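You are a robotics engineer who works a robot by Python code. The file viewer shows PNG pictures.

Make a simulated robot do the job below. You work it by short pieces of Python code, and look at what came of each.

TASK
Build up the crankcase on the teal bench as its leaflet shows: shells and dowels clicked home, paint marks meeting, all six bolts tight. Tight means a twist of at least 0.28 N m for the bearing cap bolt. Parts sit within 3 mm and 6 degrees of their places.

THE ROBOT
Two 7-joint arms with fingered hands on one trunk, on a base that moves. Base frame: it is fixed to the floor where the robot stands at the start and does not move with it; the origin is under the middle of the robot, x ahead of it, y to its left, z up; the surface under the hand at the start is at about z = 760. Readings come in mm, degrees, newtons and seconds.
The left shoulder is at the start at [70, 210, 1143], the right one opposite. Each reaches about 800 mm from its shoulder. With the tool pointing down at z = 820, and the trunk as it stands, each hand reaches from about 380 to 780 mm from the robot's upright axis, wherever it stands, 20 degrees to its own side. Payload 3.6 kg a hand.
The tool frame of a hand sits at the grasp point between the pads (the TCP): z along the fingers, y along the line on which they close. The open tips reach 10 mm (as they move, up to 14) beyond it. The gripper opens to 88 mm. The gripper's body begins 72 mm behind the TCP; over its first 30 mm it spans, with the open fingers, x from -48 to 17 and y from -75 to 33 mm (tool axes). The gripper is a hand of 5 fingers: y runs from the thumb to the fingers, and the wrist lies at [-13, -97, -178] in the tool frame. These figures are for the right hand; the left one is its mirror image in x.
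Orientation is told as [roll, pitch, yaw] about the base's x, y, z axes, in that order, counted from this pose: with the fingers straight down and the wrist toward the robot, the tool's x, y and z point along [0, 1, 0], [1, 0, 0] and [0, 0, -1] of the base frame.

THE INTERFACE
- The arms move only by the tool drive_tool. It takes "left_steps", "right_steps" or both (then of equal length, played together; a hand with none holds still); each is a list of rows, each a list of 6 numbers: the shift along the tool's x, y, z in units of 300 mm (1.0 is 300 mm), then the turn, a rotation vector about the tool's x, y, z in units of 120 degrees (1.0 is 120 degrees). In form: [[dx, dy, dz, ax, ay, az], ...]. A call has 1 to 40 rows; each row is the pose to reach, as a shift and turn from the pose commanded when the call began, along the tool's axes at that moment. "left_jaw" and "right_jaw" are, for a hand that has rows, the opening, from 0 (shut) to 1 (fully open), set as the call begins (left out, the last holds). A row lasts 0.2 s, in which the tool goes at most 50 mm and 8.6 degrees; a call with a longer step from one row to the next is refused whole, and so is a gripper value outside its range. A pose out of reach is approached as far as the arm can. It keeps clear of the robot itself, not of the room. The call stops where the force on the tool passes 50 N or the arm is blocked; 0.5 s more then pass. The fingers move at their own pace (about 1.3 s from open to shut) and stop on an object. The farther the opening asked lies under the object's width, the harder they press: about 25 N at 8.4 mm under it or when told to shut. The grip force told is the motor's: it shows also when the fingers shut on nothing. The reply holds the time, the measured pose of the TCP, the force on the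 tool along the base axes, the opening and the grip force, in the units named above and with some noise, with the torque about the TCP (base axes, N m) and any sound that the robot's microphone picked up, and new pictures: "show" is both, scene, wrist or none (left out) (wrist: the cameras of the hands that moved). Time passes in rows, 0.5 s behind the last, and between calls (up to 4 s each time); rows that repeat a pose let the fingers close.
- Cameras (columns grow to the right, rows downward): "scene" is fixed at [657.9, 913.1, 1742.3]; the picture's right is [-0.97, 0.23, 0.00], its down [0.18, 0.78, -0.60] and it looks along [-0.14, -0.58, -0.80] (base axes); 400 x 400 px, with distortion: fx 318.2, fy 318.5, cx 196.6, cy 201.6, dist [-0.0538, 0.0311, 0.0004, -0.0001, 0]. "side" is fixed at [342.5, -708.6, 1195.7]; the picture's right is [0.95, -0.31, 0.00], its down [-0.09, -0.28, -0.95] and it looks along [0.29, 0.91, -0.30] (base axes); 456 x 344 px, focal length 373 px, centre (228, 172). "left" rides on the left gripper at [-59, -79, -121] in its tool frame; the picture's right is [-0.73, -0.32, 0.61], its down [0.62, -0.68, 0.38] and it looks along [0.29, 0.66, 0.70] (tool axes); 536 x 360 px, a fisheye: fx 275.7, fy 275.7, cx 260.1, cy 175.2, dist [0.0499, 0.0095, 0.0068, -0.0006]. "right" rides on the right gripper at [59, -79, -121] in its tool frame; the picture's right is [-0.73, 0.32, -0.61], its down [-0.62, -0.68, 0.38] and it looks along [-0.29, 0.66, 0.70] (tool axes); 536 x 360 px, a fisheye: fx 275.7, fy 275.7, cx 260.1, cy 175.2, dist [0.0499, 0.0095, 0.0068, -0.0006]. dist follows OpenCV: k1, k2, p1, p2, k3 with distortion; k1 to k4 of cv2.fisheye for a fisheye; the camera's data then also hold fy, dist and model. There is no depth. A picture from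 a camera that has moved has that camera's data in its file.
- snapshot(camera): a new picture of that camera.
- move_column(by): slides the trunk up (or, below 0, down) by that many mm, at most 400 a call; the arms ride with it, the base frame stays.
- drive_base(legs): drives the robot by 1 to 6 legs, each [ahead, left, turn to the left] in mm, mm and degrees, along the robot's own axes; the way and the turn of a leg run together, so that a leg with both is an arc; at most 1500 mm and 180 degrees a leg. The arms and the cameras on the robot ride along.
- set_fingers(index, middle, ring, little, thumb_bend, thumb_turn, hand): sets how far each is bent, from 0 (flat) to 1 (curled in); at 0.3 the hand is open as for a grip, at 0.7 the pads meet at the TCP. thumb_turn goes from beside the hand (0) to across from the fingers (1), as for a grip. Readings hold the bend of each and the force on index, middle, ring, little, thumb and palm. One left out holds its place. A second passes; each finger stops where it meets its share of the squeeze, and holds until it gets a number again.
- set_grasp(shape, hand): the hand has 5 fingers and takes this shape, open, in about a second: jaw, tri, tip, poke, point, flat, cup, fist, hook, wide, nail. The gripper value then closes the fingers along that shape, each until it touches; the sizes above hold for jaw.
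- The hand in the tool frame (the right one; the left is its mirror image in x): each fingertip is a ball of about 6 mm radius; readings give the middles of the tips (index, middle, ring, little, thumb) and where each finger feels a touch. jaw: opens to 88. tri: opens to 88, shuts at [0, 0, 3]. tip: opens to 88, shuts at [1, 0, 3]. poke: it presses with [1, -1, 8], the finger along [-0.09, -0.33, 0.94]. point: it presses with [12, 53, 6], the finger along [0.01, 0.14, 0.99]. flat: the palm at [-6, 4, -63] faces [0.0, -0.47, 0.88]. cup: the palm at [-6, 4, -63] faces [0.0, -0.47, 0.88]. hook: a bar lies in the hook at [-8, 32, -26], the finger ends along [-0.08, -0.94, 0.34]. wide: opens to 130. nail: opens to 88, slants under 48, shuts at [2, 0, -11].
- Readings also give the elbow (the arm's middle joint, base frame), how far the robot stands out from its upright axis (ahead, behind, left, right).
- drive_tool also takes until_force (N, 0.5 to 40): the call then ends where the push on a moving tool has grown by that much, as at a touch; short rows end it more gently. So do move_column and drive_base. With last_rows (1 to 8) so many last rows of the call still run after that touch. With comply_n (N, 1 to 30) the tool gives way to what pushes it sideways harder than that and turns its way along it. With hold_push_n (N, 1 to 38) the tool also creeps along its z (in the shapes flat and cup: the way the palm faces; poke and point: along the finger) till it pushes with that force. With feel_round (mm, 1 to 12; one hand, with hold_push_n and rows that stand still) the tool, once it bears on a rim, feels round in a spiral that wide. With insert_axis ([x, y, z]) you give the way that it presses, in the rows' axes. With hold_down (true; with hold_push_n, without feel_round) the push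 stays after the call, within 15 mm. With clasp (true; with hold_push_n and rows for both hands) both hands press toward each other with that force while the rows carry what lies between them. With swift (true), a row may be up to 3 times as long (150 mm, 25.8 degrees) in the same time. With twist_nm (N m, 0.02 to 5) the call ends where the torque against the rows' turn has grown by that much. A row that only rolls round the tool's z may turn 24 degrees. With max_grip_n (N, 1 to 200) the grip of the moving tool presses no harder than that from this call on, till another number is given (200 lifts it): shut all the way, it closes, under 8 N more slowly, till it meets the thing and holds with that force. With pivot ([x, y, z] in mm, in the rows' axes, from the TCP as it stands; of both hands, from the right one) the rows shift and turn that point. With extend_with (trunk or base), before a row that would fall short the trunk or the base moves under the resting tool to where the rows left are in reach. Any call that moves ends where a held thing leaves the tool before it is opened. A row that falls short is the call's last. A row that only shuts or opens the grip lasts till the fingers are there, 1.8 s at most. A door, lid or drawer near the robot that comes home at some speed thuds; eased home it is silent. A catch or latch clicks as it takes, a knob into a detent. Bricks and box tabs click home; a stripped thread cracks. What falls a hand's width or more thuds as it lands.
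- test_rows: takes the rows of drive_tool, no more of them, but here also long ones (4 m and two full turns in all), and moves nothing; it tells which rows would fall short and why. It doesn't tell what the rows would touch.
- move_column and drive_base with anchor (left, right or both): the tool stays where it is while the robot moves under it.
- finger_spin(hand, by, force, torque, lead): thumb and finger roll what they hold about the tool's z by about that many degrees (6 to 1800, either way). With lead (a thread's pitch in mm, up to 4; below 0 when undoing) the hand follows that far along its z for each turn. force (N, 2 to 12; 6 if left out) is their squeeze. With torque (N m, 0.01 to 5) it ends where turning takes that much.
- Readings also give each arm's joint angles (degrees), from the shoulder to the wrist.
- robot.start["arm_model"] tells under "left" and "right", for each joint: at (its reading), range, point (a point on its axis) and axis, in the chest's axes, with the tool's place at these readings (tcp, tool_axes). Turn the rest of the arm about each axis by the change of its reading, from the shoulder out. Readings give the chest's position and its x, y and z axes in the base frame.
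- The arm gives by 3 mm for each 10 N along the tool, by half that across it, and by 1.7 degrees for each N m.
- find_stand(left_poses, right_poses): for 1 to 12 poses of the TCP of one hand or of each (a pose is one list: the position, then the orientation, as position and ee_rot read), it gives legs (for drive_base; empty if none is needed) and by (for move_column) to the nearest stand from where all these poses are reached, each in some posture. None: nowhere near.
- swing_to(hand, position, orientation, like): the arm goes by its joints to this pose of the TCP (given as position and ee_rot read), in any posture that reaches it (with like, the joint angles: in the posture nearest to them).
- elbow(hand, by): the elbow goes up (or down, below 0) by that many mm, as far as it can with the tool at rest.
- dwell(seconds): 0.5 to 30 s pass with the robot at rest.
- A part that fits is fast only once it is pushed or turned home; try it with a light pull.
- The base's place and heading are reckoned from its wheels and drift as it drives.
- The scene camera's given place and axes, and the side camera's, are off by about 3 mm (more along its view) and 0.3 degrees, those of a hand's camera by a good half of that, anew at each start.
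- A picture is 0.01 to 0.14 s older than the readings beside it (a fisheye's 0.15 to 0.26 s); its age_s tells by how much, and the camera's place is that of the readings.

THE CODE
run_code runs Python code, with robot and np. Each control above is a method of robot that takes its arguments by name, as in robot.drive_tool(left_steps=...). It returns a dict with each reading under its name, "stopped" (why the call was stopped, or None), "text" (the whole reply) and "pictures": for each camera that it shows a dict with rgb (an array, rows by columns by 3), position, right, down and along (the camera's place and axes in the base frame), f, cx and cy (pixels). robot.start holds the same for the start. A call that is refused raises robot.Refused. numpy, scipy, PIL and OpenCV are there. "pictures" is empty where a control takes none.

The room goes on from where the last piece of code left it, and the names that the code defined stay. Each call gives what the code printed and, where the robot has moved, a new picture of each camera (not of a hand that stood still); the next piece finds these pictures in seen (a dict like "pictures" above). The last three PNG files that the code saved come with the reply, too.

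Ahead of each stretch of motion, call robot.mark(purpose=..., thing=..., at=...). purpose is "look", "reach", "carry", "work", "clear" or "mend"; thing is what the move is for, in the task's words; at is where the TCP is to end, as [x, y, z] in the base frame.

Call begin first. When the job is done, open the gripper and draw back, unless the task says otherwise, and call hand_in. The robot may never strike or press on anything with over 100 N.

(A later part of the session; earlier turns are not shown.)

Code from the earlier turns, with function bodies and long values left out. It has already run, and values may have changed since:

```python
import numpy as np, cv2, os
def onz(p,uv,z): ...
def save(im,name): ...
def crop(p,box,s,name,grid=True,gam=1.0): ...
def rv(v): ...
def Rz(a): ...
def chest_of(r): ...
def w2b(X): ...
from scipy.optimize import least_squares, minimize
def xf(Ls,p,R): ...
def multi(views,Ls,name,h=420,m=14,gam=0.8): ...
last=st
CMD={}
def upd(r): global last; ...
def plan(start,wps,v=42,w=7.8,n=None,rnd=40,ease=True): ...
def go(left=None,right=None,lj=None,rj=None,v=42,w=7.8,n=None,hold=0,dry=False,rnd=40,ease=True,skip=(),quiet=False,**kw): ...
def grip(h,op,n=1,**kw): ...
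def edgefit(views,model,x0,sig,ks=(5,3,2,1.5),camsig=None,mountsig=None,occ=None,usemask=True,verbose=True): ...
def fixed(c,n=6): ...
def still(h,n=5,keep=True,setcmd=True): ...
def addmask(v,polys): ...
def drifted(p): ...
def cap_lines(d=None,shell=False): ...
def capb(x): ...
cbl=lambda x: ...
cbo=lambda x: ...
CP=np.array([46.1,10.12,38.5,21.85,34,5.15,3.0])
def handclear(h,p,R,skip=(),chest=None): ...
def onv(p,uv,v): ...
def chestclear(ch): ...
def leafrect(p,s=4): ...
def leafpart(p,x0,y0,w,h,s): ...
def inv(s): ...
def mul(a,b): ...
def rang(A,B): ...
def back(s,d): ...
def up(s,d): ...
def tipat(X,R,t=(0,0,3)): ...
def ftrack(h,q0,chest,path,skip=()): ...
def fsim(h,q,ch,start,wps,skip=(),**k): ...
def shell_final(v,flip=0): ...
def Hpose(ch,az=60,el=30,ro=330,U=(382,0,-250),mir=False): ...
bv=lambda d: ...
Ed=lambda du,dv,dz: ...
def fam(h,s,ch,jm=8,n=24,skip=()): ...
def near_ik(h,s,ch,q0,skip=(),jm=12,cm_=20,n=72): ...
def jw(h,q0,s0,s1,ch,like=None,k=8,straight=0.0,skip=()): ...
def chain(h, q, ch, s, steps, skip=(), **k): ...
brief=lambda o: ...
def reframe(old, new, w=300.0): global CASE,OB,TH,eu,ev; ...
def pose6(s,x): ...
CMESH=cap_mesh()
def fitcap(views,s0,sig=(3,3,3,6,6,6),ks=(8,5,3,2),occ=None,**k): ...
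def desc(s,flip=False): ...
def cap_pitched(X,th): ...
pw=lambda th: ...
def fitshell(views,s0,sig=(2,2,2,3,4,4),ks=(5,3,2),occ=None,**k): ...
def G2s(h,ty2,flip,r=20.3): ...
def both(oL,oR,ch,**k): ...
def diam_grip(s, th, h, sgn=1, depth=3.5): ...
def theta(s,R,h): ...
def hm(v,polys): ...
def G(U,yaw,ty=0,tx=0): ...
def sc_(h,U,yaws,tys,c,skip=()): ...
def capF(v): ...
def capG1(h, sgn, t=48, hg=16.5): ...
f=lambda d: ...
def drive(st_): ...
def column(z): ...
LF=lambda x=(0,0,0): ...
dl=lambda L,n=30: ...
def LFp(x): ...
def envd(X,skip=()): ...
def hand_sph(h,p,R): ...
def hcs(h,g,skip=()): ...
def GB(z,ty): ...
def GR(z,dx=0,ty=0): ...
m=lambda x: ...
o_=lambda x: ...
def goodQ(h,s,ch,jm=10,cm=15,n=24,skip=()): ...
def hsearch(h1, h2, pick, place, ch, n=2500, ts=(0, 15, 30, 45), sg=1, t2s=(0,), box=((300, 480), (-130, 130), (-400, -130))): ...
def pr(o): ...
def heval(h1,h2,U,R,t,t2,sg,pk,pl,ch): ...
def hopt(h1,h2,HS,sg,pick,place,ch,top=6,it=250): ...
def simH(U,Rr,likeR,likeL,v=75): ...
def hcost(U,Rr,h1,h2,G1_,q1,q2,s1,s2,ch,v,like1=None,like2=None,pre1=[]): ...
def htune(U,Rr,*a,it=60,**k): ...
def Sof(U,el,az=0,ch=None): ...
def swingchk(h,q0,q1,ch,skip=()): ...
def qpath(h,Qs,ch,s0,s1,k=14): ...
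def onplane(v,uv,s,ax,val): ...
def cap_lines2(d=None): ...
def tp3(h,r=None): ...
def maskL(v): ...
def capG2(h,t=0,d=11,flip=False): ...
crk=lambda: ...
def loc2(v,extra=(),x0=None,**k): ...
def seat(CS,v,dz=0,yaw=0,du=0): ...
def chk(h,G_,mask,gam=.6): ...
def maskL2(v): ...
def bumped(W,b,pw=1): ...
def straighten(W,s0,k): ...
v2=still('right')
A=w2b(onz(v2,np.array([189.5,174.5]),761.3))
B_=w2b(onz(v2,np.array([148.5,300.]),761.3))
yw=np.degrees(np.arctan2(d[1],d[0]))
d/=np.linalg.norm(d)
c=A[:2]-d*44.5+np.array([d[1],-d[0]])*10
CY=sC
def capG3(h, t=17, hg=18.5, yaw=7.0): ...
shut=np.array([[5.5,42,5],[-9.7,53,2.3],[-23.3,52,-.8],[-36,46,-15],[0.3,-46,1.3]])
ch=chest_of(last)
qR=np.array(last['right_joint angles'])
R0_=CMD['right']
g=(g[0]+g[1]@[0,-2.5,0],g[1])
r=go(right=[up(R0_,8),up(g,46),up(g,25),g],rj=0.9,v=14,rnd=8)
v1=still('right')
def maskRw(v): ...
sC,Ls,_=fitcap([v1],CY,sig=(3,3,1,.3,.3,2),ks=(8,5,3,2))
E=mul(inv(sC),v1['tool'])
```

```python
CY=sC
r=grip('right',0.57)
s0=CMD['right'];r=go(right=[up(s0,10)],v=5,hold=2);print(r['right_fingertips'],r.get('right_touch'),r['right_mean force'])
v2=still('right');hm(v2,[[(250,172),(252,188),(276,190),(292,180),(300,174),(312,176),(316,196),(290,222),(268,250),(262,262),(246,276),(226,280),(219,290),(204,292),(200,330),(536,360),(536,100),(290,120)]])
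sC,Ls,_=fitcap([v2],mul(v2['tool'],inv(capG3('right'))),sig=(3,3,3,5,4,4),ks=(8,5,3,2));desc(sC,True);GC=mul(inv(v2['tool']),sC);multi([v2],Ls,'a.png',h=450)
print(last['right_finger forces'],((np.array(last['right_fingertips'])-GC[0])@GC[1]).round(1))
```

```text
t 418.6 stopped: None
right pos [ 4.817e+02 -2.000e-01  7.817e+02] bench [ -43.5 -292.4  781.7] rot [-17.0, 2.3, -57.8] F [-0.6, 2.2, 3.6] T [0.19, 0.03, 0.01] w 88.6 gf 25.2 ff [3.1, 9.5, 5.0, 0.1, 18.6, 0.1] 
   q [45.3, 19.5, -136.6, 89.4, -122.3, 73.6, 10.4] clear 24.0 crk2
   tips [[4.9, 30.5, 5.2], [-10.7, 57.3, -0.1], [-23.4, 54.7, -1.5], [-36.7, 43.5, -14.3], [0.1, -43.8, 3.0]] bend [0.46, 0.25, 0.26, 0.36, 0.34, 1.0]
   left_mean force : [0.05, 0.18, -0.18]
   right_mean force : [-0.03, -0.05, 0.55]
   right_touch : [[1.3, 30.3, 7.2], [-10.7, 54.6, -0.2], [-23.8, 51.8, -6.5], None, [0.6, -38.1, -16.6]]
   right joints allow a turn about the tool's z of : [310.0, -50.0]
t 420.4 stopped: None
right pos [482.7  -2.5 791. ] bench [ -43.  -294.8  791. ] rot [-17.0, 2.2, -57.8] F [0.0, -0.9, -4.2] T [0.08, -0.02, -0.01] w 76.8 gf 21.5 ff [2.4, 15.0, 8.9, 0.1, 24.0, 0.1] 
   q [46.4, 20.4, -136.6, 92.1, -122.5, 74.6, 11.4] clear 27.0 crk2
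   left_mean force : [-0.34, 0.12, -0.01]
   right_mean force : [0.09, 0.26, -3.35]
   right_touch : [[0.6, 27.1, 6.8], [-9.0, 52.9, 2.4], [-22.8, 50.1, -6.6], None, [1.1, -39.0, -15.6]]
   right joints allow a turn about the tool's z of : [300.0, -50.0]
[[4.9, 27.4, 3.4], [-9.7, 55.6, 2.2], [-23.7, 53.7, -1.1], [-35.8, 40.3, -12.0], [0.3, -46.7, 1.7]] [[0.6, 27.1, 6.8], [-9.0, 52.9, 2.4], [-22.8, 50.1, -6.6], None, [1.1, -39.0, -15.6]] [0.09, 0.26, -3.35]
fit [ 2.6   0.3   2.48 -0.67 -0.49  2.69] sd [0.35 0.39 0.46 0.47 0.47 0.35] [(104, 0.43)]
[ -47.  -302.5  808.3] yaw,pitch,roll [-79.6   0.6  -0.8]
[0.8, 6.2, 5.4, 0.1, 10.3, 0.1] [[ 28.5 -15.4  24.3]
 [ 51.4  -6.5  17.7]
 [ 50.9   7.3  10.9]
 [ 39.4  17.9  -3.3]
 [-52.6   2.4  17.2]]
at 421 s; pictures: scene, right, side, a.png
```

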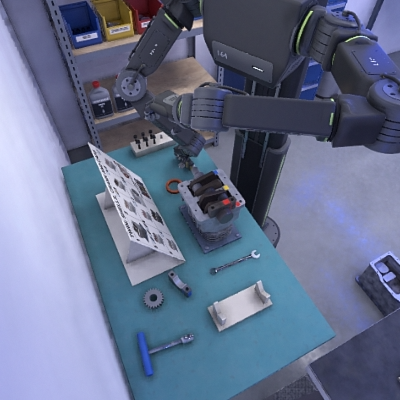

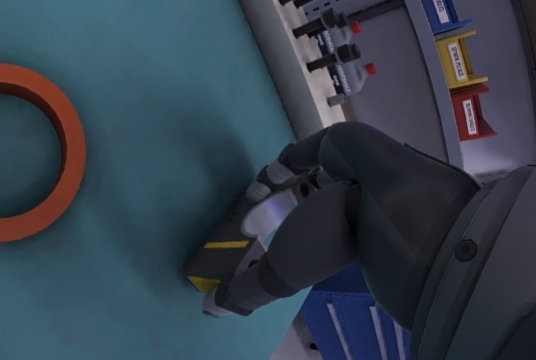

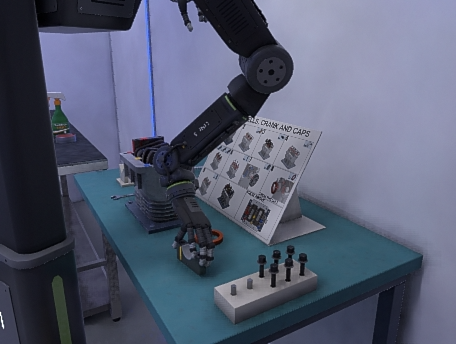

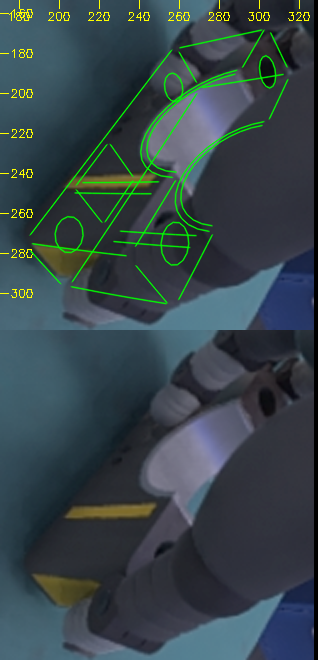

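```python
print(last['right_bend'])
r=upd(robot.set_fingers(index=0.38,middle=0.5,ring=0.45,thumb_bend=0.55,hand='right'));print(r['right_bend'],r['right_finger forces'],r['right_fingertips'],r.get('right_touch'),r['right_force'])
v2=still('right');print(last['right_finger forces'],last['right_mean force'],last['right_fingertips'])
hm(v2,[[(250,172),(252,188),(276,190),(292,180),(300,174),(312,176),(316,196),(290,222),(268,250),(262,262),(246,276),(226,280),(219,290),(204,292),(200,330),(536,360),(536,100),(290,120)]])
sC,Ls,_=fitcap([v2],mul(v2['tool'],GC),sig=(3,3,3,5,4,4),ks=(8,5,3,2));desc(sC,True);GC=mul(inv(v2['tool']),sC);multi([v2],Ls,'a.png',h=450)
print(((np.array(last['right_fingertips'])-GC[0])@GC[1]).round(1))
```

```text
[0.43, 0.26, 0.27, 0.4, 0.34, 0.98]
[0.38, 0.26, 0.28, 0.4, 0.44, 0.97] [0.0, 10.0, 7.6, 0.1, 17.7, 0.0] [[6.0, 40.7, 2.6], [-8.8, 56.4, 0.2], [-23.7, 52.9, -2.4], [-35.8, 40.3, -12.0], [2.0, -42.2, 1.7]] [None, [-8.4, 52.6, 0.6], [-22.8, 50.1, -3.2], None, [0.5, -38.7, -5.6]] [-0.3, 0.2, -3.0]
[0.0, 10.0, 7.5, 0.1, 17.6, 0.0] [0.41, 0.36, -2.86] [[6.0, 40.7, 2.6], [-8.8, 56.4, 0.2], [-23.7, 52.9, -2.4], [-35.8, 40.3, -12.0], [0.7, -42.6, 2.6]]
fit [-2.92 -2.68  0.88  5.08  2.57  0.49] sd [0.34 0.38 0.47 0.56 0.43 0.35] [(113, 0.68)]
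[ -44.7 -299.4  807.7] yaw,pitch,roll [-80.2  -1.9   4.3]
[[ 35.1 -13.2  24.4]
 [ 53.3  -3.1  18.2]
 [ 52.7  10.1  10.2]
 [ 42.7  19.8  -4.1]
 [-45.8   5.6  15.5]]
at 422 s; pictures: scene, right, side, a.png
```

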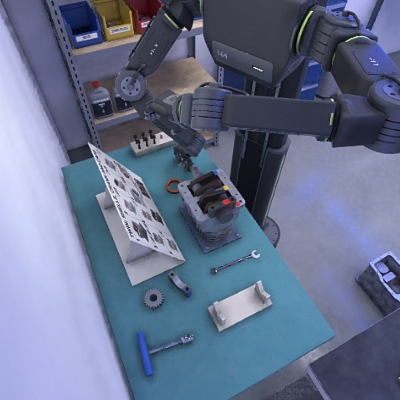

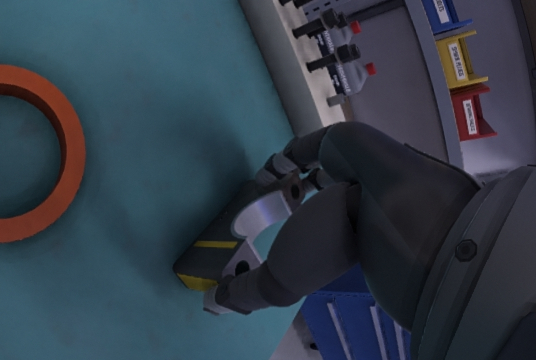

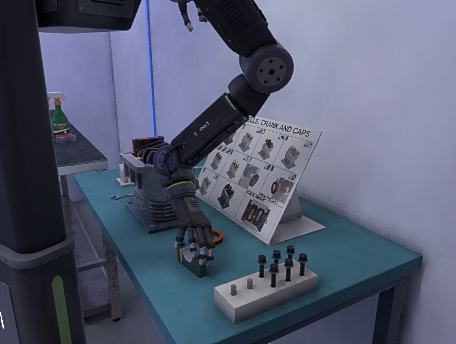

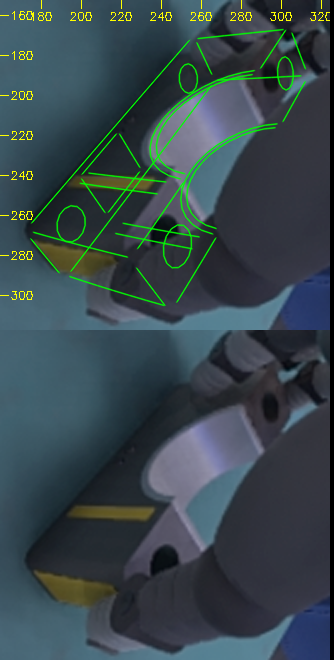

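```python
s0=CMD['right'];r=go(right=[up(s0,-9)],v=3,ease=False,until_force=3)
r=grip('right',0.9)
v1=still('right');maskRw(v1)
for s_ in (CY,(CY[0]+bv([-3,0,0]),Rz(3)@CY[1])):
    sC,Ls,_=fitcap([v1],s_,sig=(4,4,1,.3,.3,4),ks=(8,5,3,2));desc(sC,True)
multi([v1],Ls,'a.png');E=mul(inv(sC),v1['tool']);print((shut@E[1].T+E[0]).round(1))
```

```text
t 423.5 stopped: stopped in row 3 (right hand): the force on the tool changed by as much as was asked; the commanded pose now lies on the row's line, as far along as the tool got
right pos [482.7  -2.8 790.9] bench [ -43.1 -295.1  790.9] rot [-17.1, 2.3, -57.8] F [0.4, 0.4, -2.8] T [0.07, -0.01, 0.0] w 68.7 gf 17.7 ff [0.0, 10.0, 7.6, 0.0, 17.5, 0.0] 
   q [46.4, 20.5, -136.6, 92.2, -122.6, 74.5, 11.4] clear 28.0 crk2
   right_touch : [None, [-8.0, 52.9, 0.4], [-22.4, 50.3, -3.0], None, [-0.6, -38.6, -6.2]]
   right joints allow a turn about the tool's z of : [300.0, -50.0]
   stopped in row 3 (right hand) : the force on the tool changed by as much as was asked; the commanded pose now lies on the row's line, as far along as the tool got
t 425.3 stopped: None
right pos [482.5  -2.6 789.5] bench [ -43.2 -294.9  789.5] rot [-17.1, 2.2, -57.9] F [-0.4, 1.2, 0.2] T [0.02, 0.0, 0.0] w 117.5 gf 0.1 ff [0.1, 0.1, 0.1, 0.0, 0.0, 0.0] 
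   q [46.3, 20.3, -136.6, 91.8, -122.5, 74.6, 11.3] clear 27.0 crk2
   tips [[5.3, 63.9, -7.1], [-9.0, 64.8, -6.1], [-23.5, 66.5, -9.2], [-37.2, 60.3, -26.2], [0.4, -65.2, -7.2]] bend [0.2, 0.2, 0.17, 0.09, 0.0, 1.0]
   left_mean force : [-0.11, -0.01, 0.01]
   right_mean force : [0.14, -0.14, -0.5]
   right joints allow a turn about the tool's z of : [300.0, -50.0]
fit [ 0.77 -1.25 -0.12 -0.07 -0.2   2.94] sd [0.27 0.26 0.32 0.24 0.22 0.21] [(140, 0.47)]
[ -45.7 -302.4  800.7] yaw,pitch,roll [-81.5   0.4  -0.2]
fit [ 1.39 -2.54 -0.05 -0.03 -0.06  2.91] sd [0.28 0.32 0.34 0.26 0.24 0.28] [(119, 0.51)]
[ -47.3 -302.6  800.6] yaw,pitch,roll [-78.5   0.2  -0.2]
[[ 34.3 -15.8  18. ]
 [ 47.4  -3.8  11.4]
 [ 48.4   8.3   4.4]
 [ 44.2  17.  -13.1]
 [-52.    0.6   9.9]]
at 426 s; pictures: scene, right, side, a.png
```

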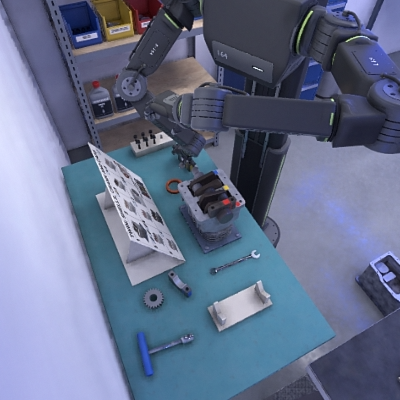

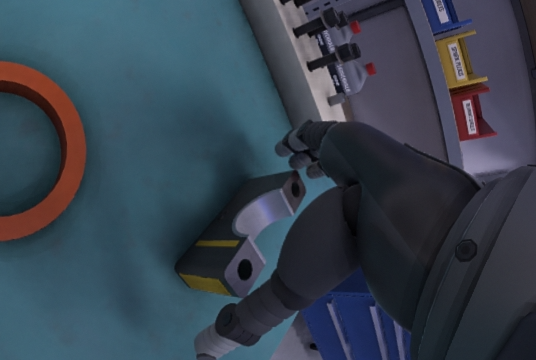

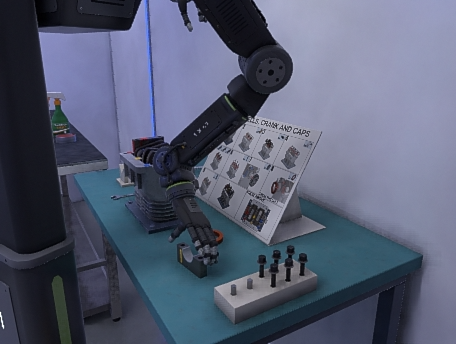

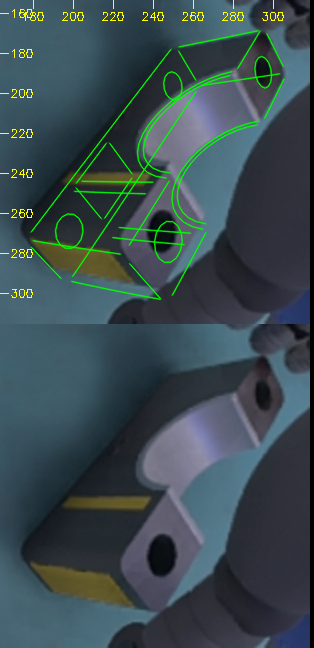

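```python
def holefit(v,uvs,z=800.3):
    P=[w2b(onz(v,np.array(u,float),z)) for u in uvs];d=(P[1]-P[0])[:2];print('hole gap',np.linalg.norm(d).round(1));return np.r_[(P[0]+P[1])[:2]/2,z-38.5,np.degrees(np.arctan2(d[1],d[0]))]
x_=holefit(v1,[(244.3,268.8),(295,187.3)]);print(x_)
x_=edgefit([v1],cbl,x_,[2,2,1,2],ks=(3,2,1.5),occ=cbo)[0];CY=capb(x_);multi([v1],xf(cap_lines2(),*CY),'a.png')
E=mul(inv(CY),v1['tool']);print((shut@E[1].T+E[0]).round(1))
```

```text
hole gap 68.7
[ -45.15527549 -303.20937173  761.8         -80.65202248]
fit [ -46.1  -303.52  761.34  -81.31] sd [0.21 0.32 0.31 0.21] [(85, 0.2)]
[[ 32.3 -16.4  17.4]
 [ 46.   -5.1  10.8]
 [ 47.6   7.    3.8]
 [ 43.9  15.8 -13.7]
 [-53.1   4.3   8.9]]
at 426 s; pictures: a.png
```

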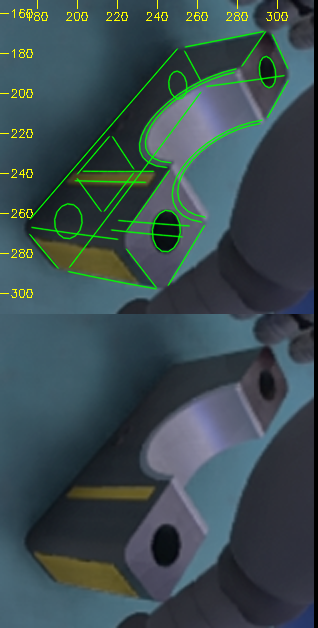

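```python
g=mul(CY,capG3('right',17,17.5,7.5));g=(g[0]+g[1]@[-.8,-2.,0],g[1]);E=mul(inv(CY),g);print((shut@E[1].T+E[0]).round(1))
r=go(right=[g],v=6,quiet=True)
r=grip('right',0.48)
s0=CMD['right'];r=go(right=[up(s0,10)],v=5,hold=2);print(r['right_fingertips'],r.get('right_touch'),r['right_mean force'])
def capfit2(v,G_,mask):
    mask(v);s=mul(v['tool'],G_);m=lambda x:xf(cap_lines(),*pose6(s,x))
    def o(x):
        p,R=pose6(s,x);return CMESH*[.985,.93,1]@R.T+p
    x=edgefit([v],m,np.zeros(6),(3,3,3,5,4,4),ks=(8,5,3,2),occ=o)[0];s=pose6(s,x);multi([v],xf(cap_lines2(),*s),'a.png',h=450);return s
maskRs=lambda v:hm(v,[[(245,172),(248,200),(276,195),(292,180),(300,174),(312,176),(316,196),(290,222),(268,250),(262,262),(246,276),(226,280),(219,290),(204,292),(200,330),(536,360),(536,100),(290,120)]])
v2=still('right');sC=capfit2(v2,inv(capG3('right',17,17.5,7.5)),maskRs);desc(sC,True);GC=mul(inv(v2['tool']),sC)
print(last['right_finger forces'],last['right_mean force'],((np.array(last['right_fingertips'])-GC[0])@GC[1]).round(1))
```

```text
[[ 35.8 -13.8  28.3]
 [ 48.7  -1.5  21.8]
 [ 49.5  10.6  14.8]
 [ 45.2  19.2  -2.7]
 [-50.8   1.1  19.9]]
t 428.2 stopped: None
right pos [484.7  -4.6 779.7] bench [ -41.5 -297.3  779.7] rot [-16.8, 2.2, -61.5] F [0.8, 2.7, 2.7] T [0.11, 0.02, 0.01] w 101.5 gf 24.9 ff [2.1, 4.5, 2.2, 0.1, 10.6, 0.0] 
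   q [44.9, 20.9, -135.4, 89.1, -121.6, 72.6, 11.6] clear 28.0 crk2
   tips [[4.2, 35.3, 3.3], [-10.1, 54.7, -0.8], [-24.3, 54.1, -1.8], [-35.7, 43.2, -13.2], [0.0, -54.5, -3.1]] bend [0.43, 0.27, 0.27, 0.38, 0.0, 1.0]
   left_mean force : [0.04, 0.02, -0.2]
   right_mean force : [0.13, -0.23, 0.2]
   right_touch : [[0.8, 34.6, 6.2], [-8.5, 51.6, -0.8], [-22.9, 49.1, -14.6], None, [-2.1, -39.5, -18.2]]
   right joints allow a turn about the tool's z of : [310.0, -50.0]
t 430.0 stopped: None
right pos [485.4  -5.5 791.1] bench [ -41.  -298.4  791.1] rot [-16.6, 2.4, -61.5] F [1.0, -1.3, 1.8] T [0.24, 0.01, 0.02] w 69.7 gf 21.2 ff [6.1, 16.2, 5.1, 0.0, 22.1, 0.0] 
   q [46.2, 22.0, -135.5, 92.2, -122.0, 73.5, 12.8] clear 30.0 crk2
   left_mean force : [-0.05, 0.18, -0.11]
   right_mean force : [0.48, -1.31, 1.59]
   right_touch : [[1.9, 19.7, 7.9], [-10.2, 49.8, 2.7], [-22.5, 46.6, -0.6], None, [0.0, -42.7, -8.9]]
   right joints allow a turn about the tool's z of : [310.0, -50.0]
[[4.8, 17.8, 1.8], [-10.7, 53.0, 2.2], [-23.8, 50.6, -0.3], [-36.2, 32.5, -9.7], [0.0, -47.7, 1.8]] [[1.9, 19.7, 7.9], [-10.2, 49.8, 2.7], [-22.5, 46.6, -0.6], None, [0.0, -42.7, -8.9]] [0.48, -1.31, 1.59]
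fit [-1.31 -0.73 -1.85 -1.82  1.05 -3.84] sd [0.91 1.18 1.3  0.89 1.42 1.45] [(32, 0.76)]
[ -46.1 -300.9  813.2] yaw,pitch,roll [-77.4  -0.8  -1.7]
[5.3, 17.0, 7.1, 0.0, 24.7, 0.0] [0.09, -1.31, 1.61] [[ 16.9 -12.2  26.5]
 [ 51.5   1.8  24.5]
 [ 50.2  14.   18.6]
 [ 31.1  24.2   4.3]
 [-50.1  -1.4  20.7]]
at 431 s; pictures: scene, right, side, a.png
```

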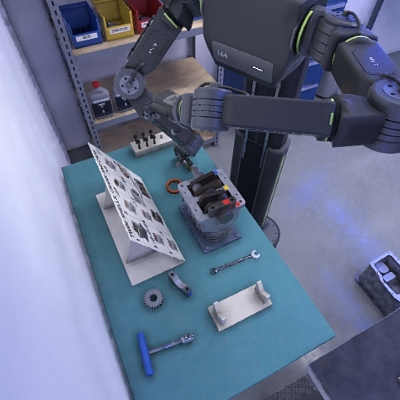

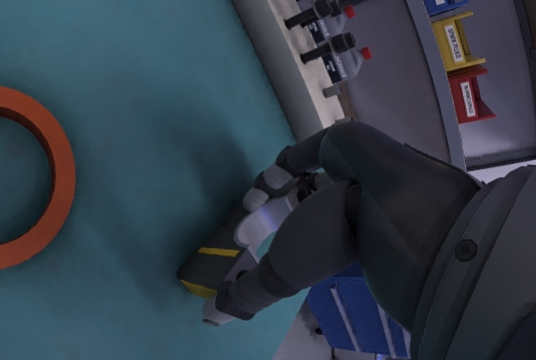

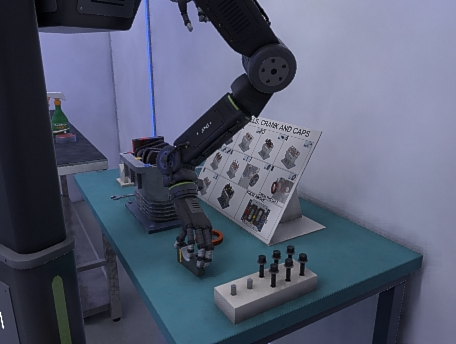

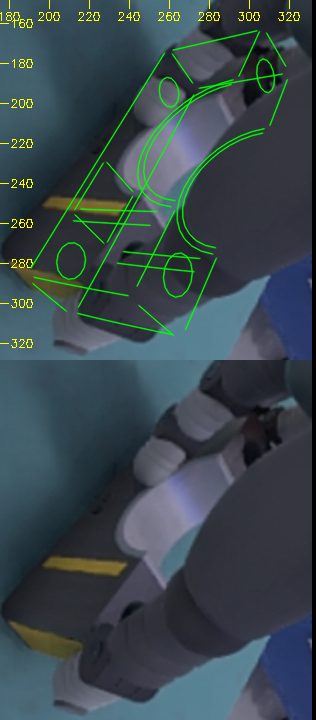

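```python
s0=CMD['right'];r=go(right=[up(s0,-7)],v=3,ease=False,until_force=5)
r=grip('right',0.92)
v1=still('right');maskRw(v1);save(crop(v1,(160,150,330,320),6,None,gam=.5),'b.png')
x_=edgefit([v1],cbl,x_,[3,3,1,3],ks=(8,5,3,2,1.5),occ=cbo)[0];CY=capb(x_);multi([v1],xf(cap_lines2(),*CY),'a.png')
```

```text
t 431.6 stopped: stopped in row 3 (right hand): the force on the tool changed by as much as was asked; the commanded pose now lies on the row's line, as far along as the tool got
right pos [485.   -5.  790.7] bench [ -41.3 -297.8  790.7] rot [-16.5, 2.6, -61.6] F [1.2, -0.1, 2.2] T [0.24, 0.01, -0.01] w 75.4 gf 24.8 ff [6.0, 17.3, 7.1, 0.0, 24.8, 0.1] 
   q [46.1, 22.1, -135.5, 92.2, -122.2, 73.4, 12.9] clear 31.0 crk2
   right_touch : [[2.7, 17.5, 9.2], [-9.6, 49.9, 1.9], [-23.0, 46.8, -0.1], None, [-0.3, -41.8, -7.6]]
   right joints allow a turn about the tool's z of : [310.0, -50.0]
   stopped in row 3 (right hand) : the force on the tool changed by as much as was asked; the commanded pose now lies on the row's line, as far along as the tool got
t 433.5 stopped: None
right pos [484.   -5.6 789.8] bench [ -42.4 -298.1  789.8] rot [-16.7, 2.1, -61.6] F [-0.5, 0.1, -0.8] T [-0.01, 0.02, 0.0] w 121.2 gf 0.1 ff [0.0, 0.0, 0.0, 0.0, 0.1, 0.0] 
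   q [46.0, 21.8, -135.4, 91.8, -121.8, 73.7, 12.7] clear 29.0 crk2
   tips [[6.1, 64.9, -7.5], [-9.4, 66.2, -7.7], [-22.8, 65.9, -9.8], [-37.2, 62.2, -26.2], [-0.3, -67.4, -9.5]] bend [0.18, 0.19, 0.17, 0.06, 0.0, 1.0]
   left_mean force : [0.01, 0.12, -0.28]
   right_mean force : [0.18, -0.34, 0.34]
   right joints allow a turn about the tool's z of : [310.0, -50.0]
fit [ -49.72 -302.68  761.54  -85.93] sd [0.24 0.32 0.32 0.24] [(70, 0.19)]
at 434 s; pictures: scene, right, side, b.png, a.png
```

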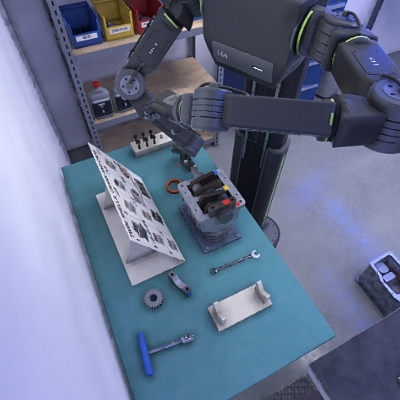

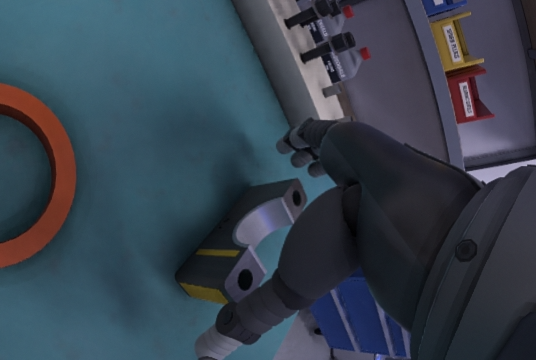

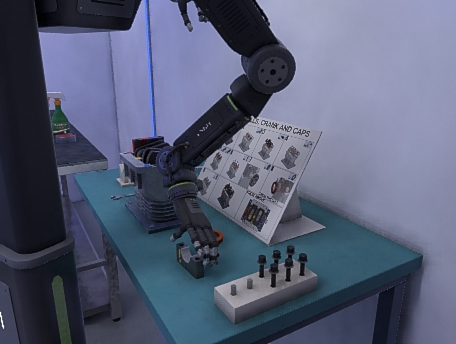

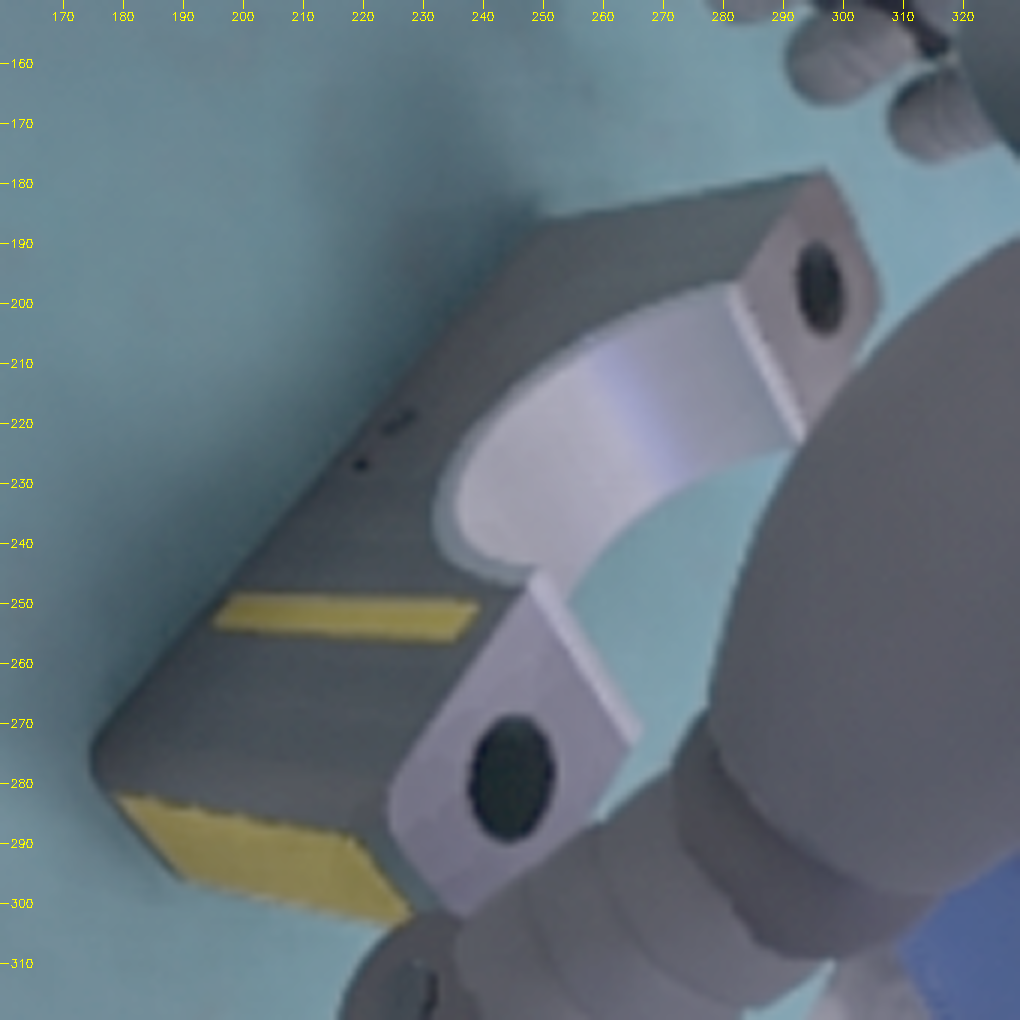

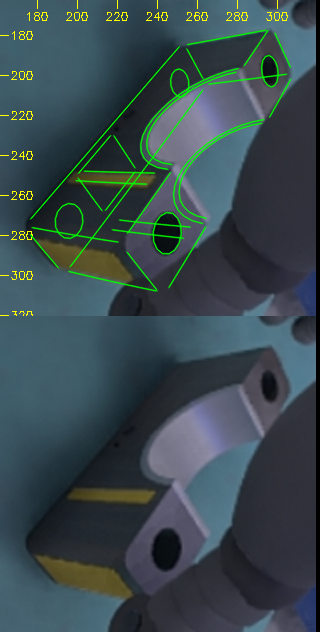

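```python
shutB=np.array([[5.3,57,-1],[-9.5,57,.3],[-23.5,56,-2],[-36,48,-15],[0.3,-44.5,2]])
def capG4(h,t=43,lf=1.3,lt=3.0,zc=21.5,cy=6.5):
    E=capG1('right',1,t)
    def mk(x): return (E[0]+x[:3],rv([0,x[3],x[4]])@E[1])
    def f(x):
        p,R=mk(x);P=shutB@R.T+p;m=(P[0]+P[1])/2;c=(np.array([0,0,zc])-p)@R
        return [m[1]-lf,P[4,1]-lt,m[2]-zc,P[4,2]-zc-1,c[1]-cy]
    p,R=mk(least_squares(f,np.zeros(5)).x)
    if h=='left': M=np.diag([1.,-1,1]);p=M@p;R=M@R@np.diag([-1.,1,1])
    return p,R
E=capG4('right');print((shutB@E[1].T+E[0]).round(1))
ch=chest_of(last);qR=np.array(last['right_joint angles']);R0_=CMD['right']
g=mul(CY,capG4('right'));W=[up(R0_,16),up(g,20),g];o=chain('right',qR,ch,R0_,W);print(brief(o),hcs('right',g))
op=np.array(last['right_fingertips']+[[0,-57,-20]])
for w_ in plan(R0_,W,v=10,rnd=8): E=mul(inv(CY),w_);print((op@E[1].T+E[0])[[0,1,4,5]].round().tolist())
```

```text
[[ 50.3  -4.6  26.1]
 [ 50.8   7.2  16.9]
 [ 50.2  15.8   5.7]
 [ 42.6  16.3 -12.5]
 [-51.    3.   22.5]]
{'q': [42, 21, -127, 69, -90, 73, -26], 'jm': 7.0, 'c': 20.0, 'hc': 22.0, 'err': 0.4, 'n': 6.0} [(26.0, 'crk2', 0), (33.1, 'bench', 12), (58.9, 'case', 0)]
[[58.0, -30.0, 2.0], [61.0, -16.0, -1.0], [-69.0, 3.0, -6.0], [-61.0, -3.0, -16.0]]
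[[58.0, -28.0, -6.0], [61.0, -14.0, -10.0], [-70.0, 2.0, -15.0], [-61.0, -3.0, -25.0]]
[[58.0, -23.0, -5.0], [61.0, -9.0, -10.0], [-71.0, 1.0, -14.0], [-62.0, -6.0, -24.0]]
[[58.0, -17.0, -2.0], [60.0, -5.0, -9.0], [-72.0, -1.0, -11.0], [-63.0, -8.0, -20.0]]
[[58.0, -12.0, 3.0], [60.0, 0.0, -6.0], [-72.0, -3.0, -6.0], [-63.0, -11.0, -14.0]]
[[58.0, -10.0, 13.0], [59.0, 2.0, 3.0], [-72.0, -4.0, 4.0], [-63.0, -12.0, -4.0]]
[[58.0, -10.0, 19.0], [59.0, 2.0, 10.0], [-72.0, -4.0, 10.0], [-63.0, -12.0, 3.0]]
[[58.0, -10.0, 22.0], [59.0, 2.0, 13.0], [-72.0, -4.0, 13.0], [-63.0, -12.0, 6.0]]
at 434 s; pictures: none, as the robot has not moved
```

```python
G4=capG4('right',46,.7);g=mul(CY,G4);g=(g[0]+g[1]@[0,.8,0],g[1]);print(brief(chain('right',qR,ch,R0_,[g])),hcs('right',g))
r=go(right=[g],v=14,quiet=True)
v1=still('right');maskRw(v1);x_=edgefit([v1],cbl,x_,[3,3,1,2],ks=(5,3,2,1.5),occ=cbo)[0];multi([v1],xf(cap_lines2(),*capb(x_)),'a.png')
E=mul(inv(capb(x_)),v1['tool']);print((shutB@E[1].T+E[0]).round(1),inv(E)[0],last['right_joint angles'])
```

```text
{'q': [41, 20, -127, 66, -87, 74, -31], 'jm': 7.0, 'c': 19.0, 'hc': 21.0, 'err': 0.5, 'n': 6.0} [(28.4, 'crk2', 0), (31.8, 'bench', 12), (58.5, 'case', 0)]
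fit [ -48.11 -300.89  762.23  -87.83] sd [0.42 0.33 0.16 0.49] [(63, 0.28)]
[[ 52.8  -5.1  27.8]
 [ 53.7   6.1  18. ]
 [ 53.4  14.2   6.4]
 [ 45.8  13.9 -11.9]
 [-48.2   5.9  23.9]] [-15.39392334   3.32986061 -17.76999271] [40.3, 21.1, -124.7, 66.4, -89.1, 75.1, -30.2]
at 437 s; pictures: scene, right, side, a.png
```

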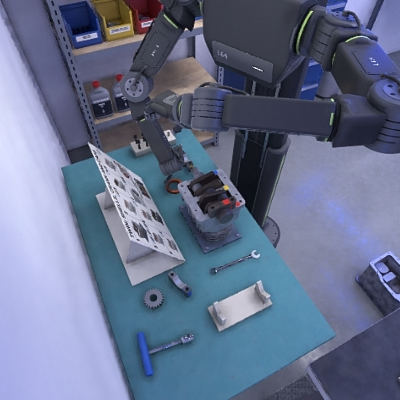

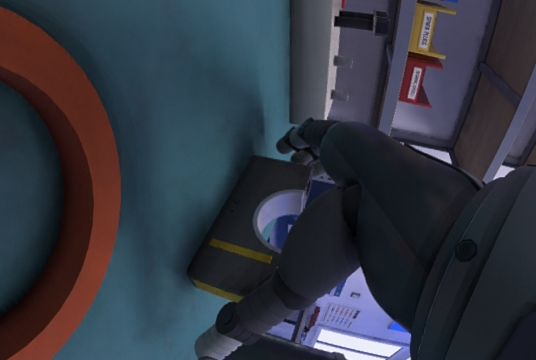

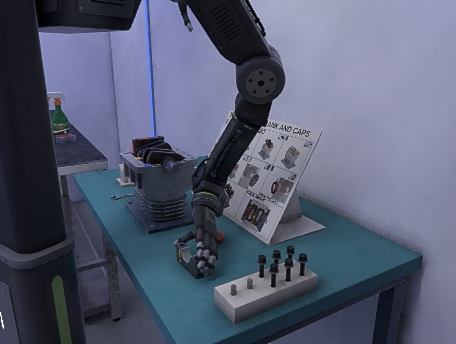

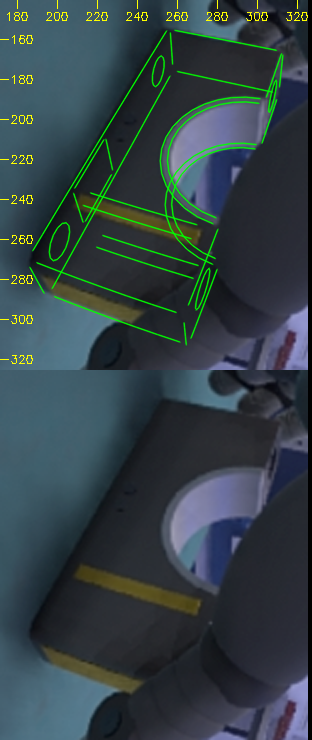

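```python
s0=CMD['right'];T=(s0[0]+s0[1]@[0,-1.5,0],s0[1])
r=go(right=[T],rj=0.55,hold=6);print(r['right_fingertips'],r['right_bend'],r.get('right_touch'),r['right_mean force'])
r=upd(robot.dwell(seconds=0.5));print(r['right_finger forces'],r['right_fingertips'],r.get('right_touch'),r['right_mean force'],r['right_gripper_width'])
```

```text
t 438.7 stopped: stopped in row 7 (right hand): the held thing left the tool; the commanded pose is now the measured one
right pos [474.1  -4.7 778.5] bench [ -51.9 -295.1  778.5] rot [-46.1, 1.4, -72.5] F [0.2, 0.3, -0.5] T [0.04, 0.02, 0.0] w 70.8 gf 0.0 ff [0.0, 0.1, 0.0, 0.0, 0.0, 0.0] 
   q [40.4, 20.9, -124.6, 66.4, -89.0, 75.2, -30.1] clear 27.0 crk2
   left_mean force : [0.13, -0.08, -0.02]
   right_mean force : [1.04, -0.28, 0.91]
   right joints allow a turn about the tool's z of : [30.0, -200.0]
   stopped in row 7 (right hand) : the held thing left the tool; the commanded pose is now the measured one
[[5.0, 42.8, 2.8], [-9.3, 41.2, 3.1], [-23.5, 41.9, 0.8], [-36.7, 41.9, -12.8], [-0.1, -43.2, 2.5]] [0.37, 0.38, 0.37, 0.38, 0.37, 0.98] None [1.04, -0.28, 0.91]
[0.1, 0.1, 0.1, 0.1, 0.0, 0.0] [[4.6, 41.1, 3.0], [-9.3, 41.2, 3.1], [-23.5, 41.9, 0.8], [-36.7, 41.9, -12.8], [-0.1, -43.2, 2.5]] None [-0.1, -0.09, 0.11] 71.8
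at 439 s; pictures: scene, right, side
```

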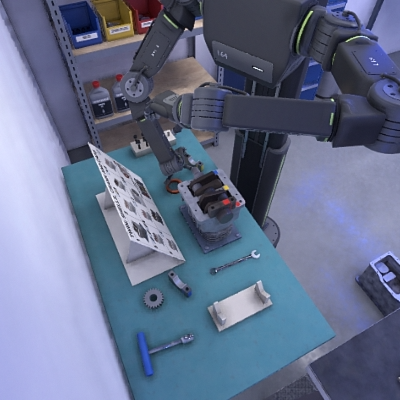

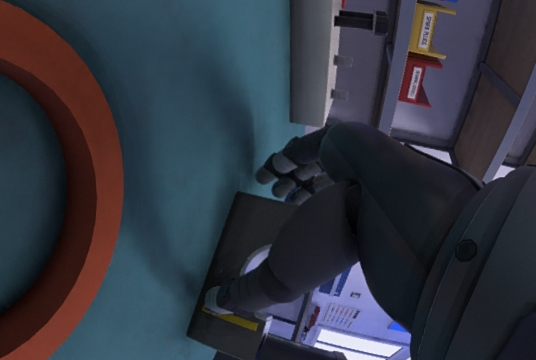

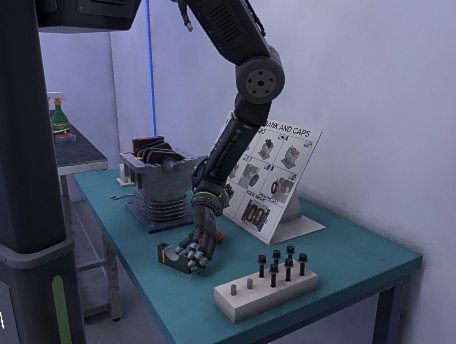

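```python
v1=still('right');sd=drifted(fixed('side',10));sc=drifted(fixed('scene',10))
save(crop(v1,(160,160,330,360),5,None,gam=.5),'b.png');save(crop(sd,(145,220,230,290),10,None,gam=.6),'c.png')
A=w2b(onz(v1,np.array([237,191.5]),762));B_=w2b(onz(v1,np.array([187.5,338.]),762));print(A,B_)
d=(A-B_)[:2];yw=np.degrees(np.arctan2(d[1],d[0]));d/=np.linalg.norm(d);c=A[:2]-d*44.5+np.array([d[1],-d[0]])*10;print(c,yw)
addmask(v1,[]);x_=edgefit([v1,sd],cbl,np.r_[c,761.5,yw],[5,5,1,5],ks=(6,4,3,2),occ=cbo,camsig=(1,.2))[0];multi([v1,sd],cbl(x_),'a.png')
```

```text
[ -45.30454787 -314.52072493  762.        ] [ -87.97095561 -233.86824045  762.        ]
[ -74.95270059 -279.86185823] -62.12046947416055
fit [ -71.44 -278.72  761.83  -64.4 ] sd [1.18 1.12 0.74 0.58] [(48, 0.33), (110, 0.34)]
at 440 s; pictures: scene, side, b.png, c.png, a.png
```

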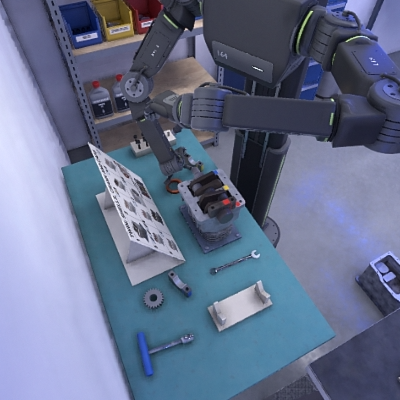

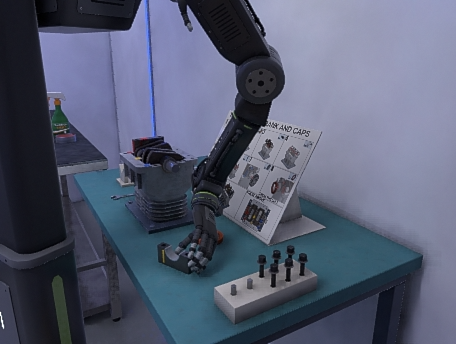

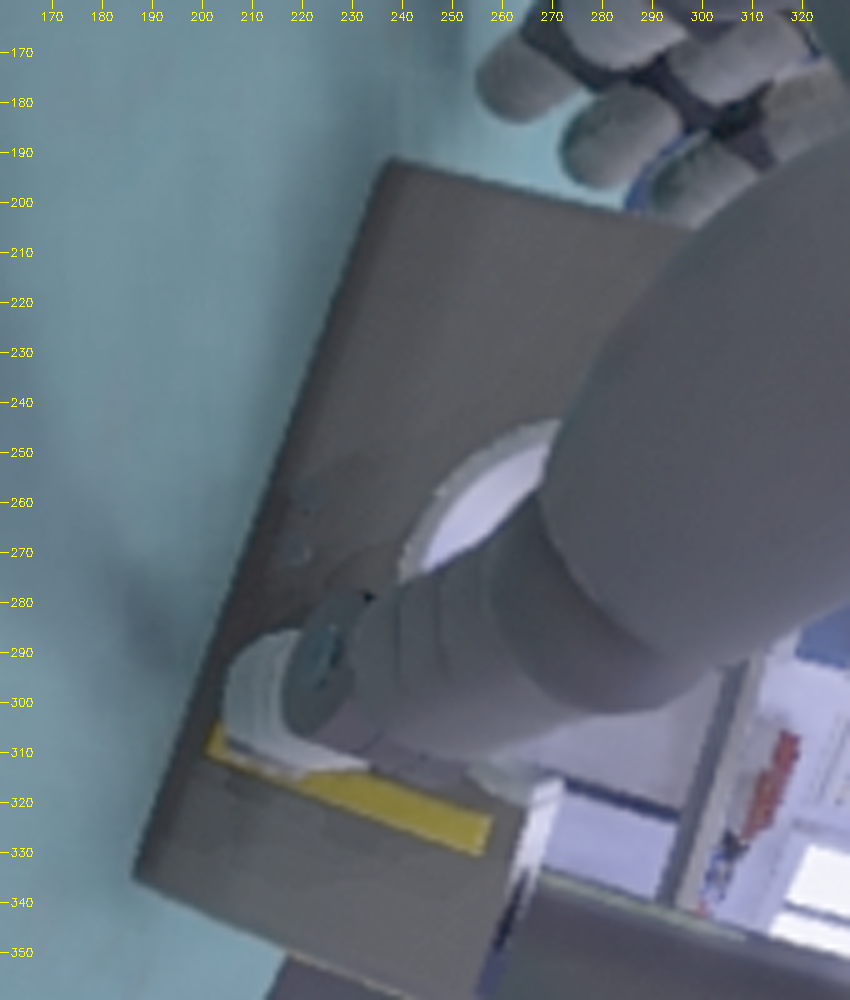

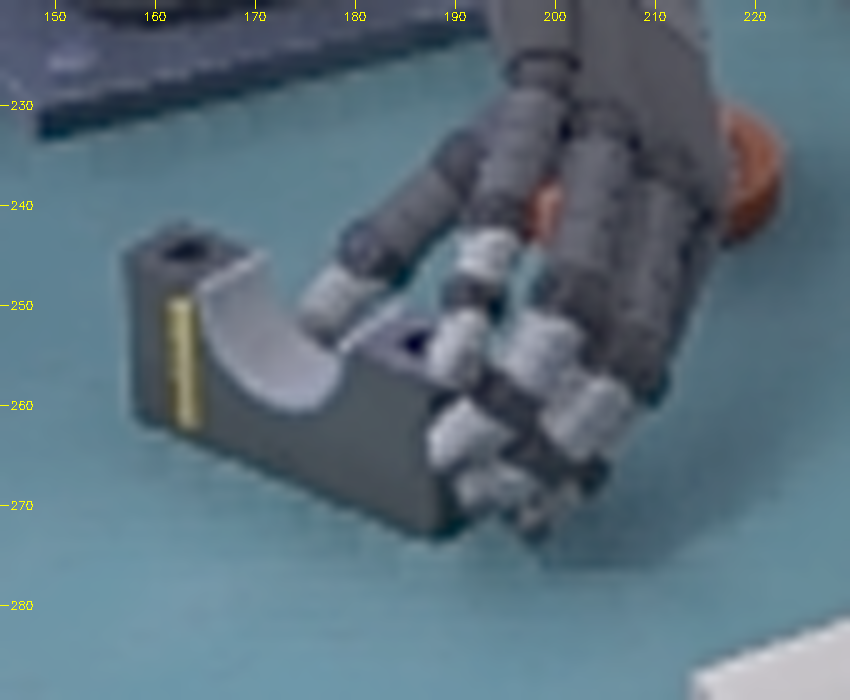

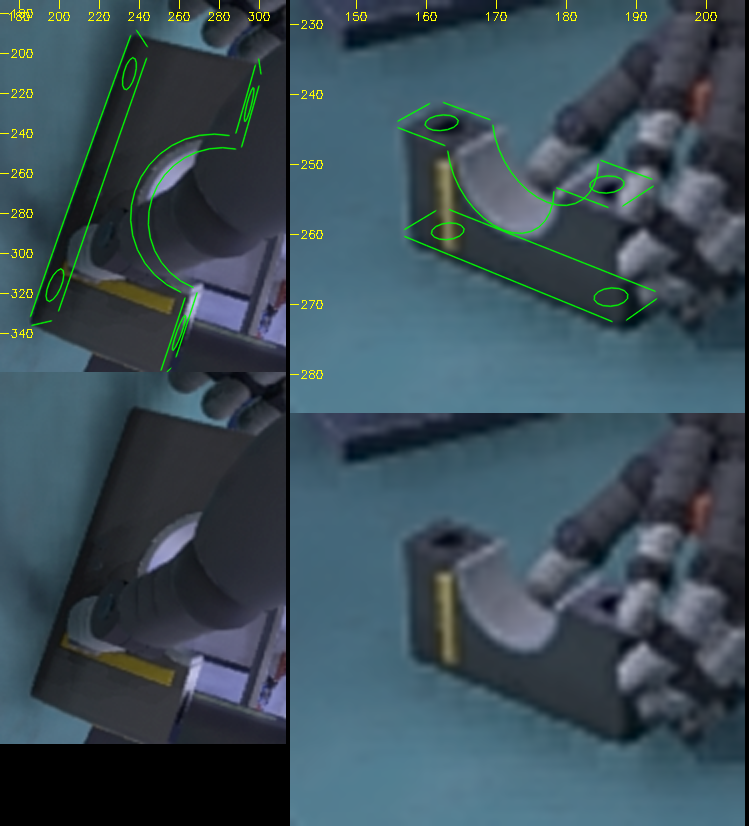

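```python
CY=capb(x_);ch=chest_of(last);qR=np.array(last['right_joint angles']);R0_=CMD['right']
for t in (12,17,24):
    g=mul(CY,capG3('right',t));fam('right',g,ch,jm=2,n=48);o=chain('right',qR,ch,R0_,[back(R0_,20),up(back(R0_,20),35),up(g,45),g]);print(t,brief(o),hcs('right',g))
print('left');
for t in (12,17):
    g=mul(CY,capG3('left',t));fam('left',g,ch,jm=8,n=24);print(hcs('left',g),handclear('left',*g,chest=ch))
```

```text
[  45    8 -145   89   53  -77 -163] elbow [ 267. -239. -233.]
    [  45    8 -145   89 -127   77   17] elbow [ 267. -239. -233.]
12 {'q': [43, 11, -142, 89, -129, 80, 16], 'jm': 1.0, 'c': 13.0, 'hc': 8.0, 'err': 0.7, 'n': 9.0} [(10.5, 'crk2', 3), (44.7, 'bench', 12), (45.0, 'case2', 3)]
    [  46    8 -145   88   58  -75 -169] elbow [ 272. -238. -229.]
    [  46    8 -145   88 -122   75   11] elbow [ 272. -238. -229.]
17 {'q': [43, 11, -140, 88, -125, 78, 9], 'jm': 1.0, 'c': 12.0, 'hc': 4.0, 'err': 0.6, 'n': 9.0} [(6.7, 'crk2', 3), (40.7, 'case2', 3), (43.1, 'bench', 12)]
24 {'q': [44, 12, -138, 85, -119, 77, -1], 'jm': 2.0, 'c': 6.0, 'hc': 2.0, 'err': 0.7, 'n': 8.0} [(9.3, 'crk2', 0), (34.5, 'case', 0), (35.2, 'case2', 3)]
left
    [-15  -5 -60  68   0 -30 -46] elbow [   4.  158. -297.]
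    [ -7  -2 -72  68  -3 -31 -29] elbow [  37.  173. -304.]
    [  1   0 -85  68  -5 -31 -12] elbow [  74.  181. -306.]
    [  9   0 -97  68  -6 -32   4] elbow [ 111.  180. -303.]
    [  17   -2 -110   68   -7  -33   20] elbow [ 147.  171. -295.]
    [  24   -6 -122   68   -8  -34   35] elbow [ 178.  155. -282.]
    [  31  -11 -134   68   -8  -35   50] elbow [ 203.  132. -265.]
[(44.7, 'bench', 12), (75.8, 'case', 0), (81.2, 'crk2', 0)] (np.float64(44.67729422545142), 'bench')
    [-17  -5 -61  67 -10 -27 -41] elbow [  -5.  158. -295.]
    [ -9  -2 -73  67 -14 -29 -23] elbow [  28.  173. -303.]
    [ -1   0 -85  67 -16 -31  -6] elbow [  65.  180. -306.]
    [  7   0 -98  67 -16 -33   9] elbow [ 102.  179. -304.]
    [  15   -2 -110   67  -16  -35   24] elbow [ 137.  170. -297.]
    [  22   -6 -122   67  -15  -38   37] elbow [ 168.  154. -285.]
    [  29  -11 -134   67  -13  -40   51] elbow [ 193.  131. -270.]
[(43.1, 'bench', 12), (87.0, 'case', 0), (93.8, 'case2', 0)] (np.float64(43.12041858648911), 'bench')
at 440 s; pictures: none, as the robot has not moved
```

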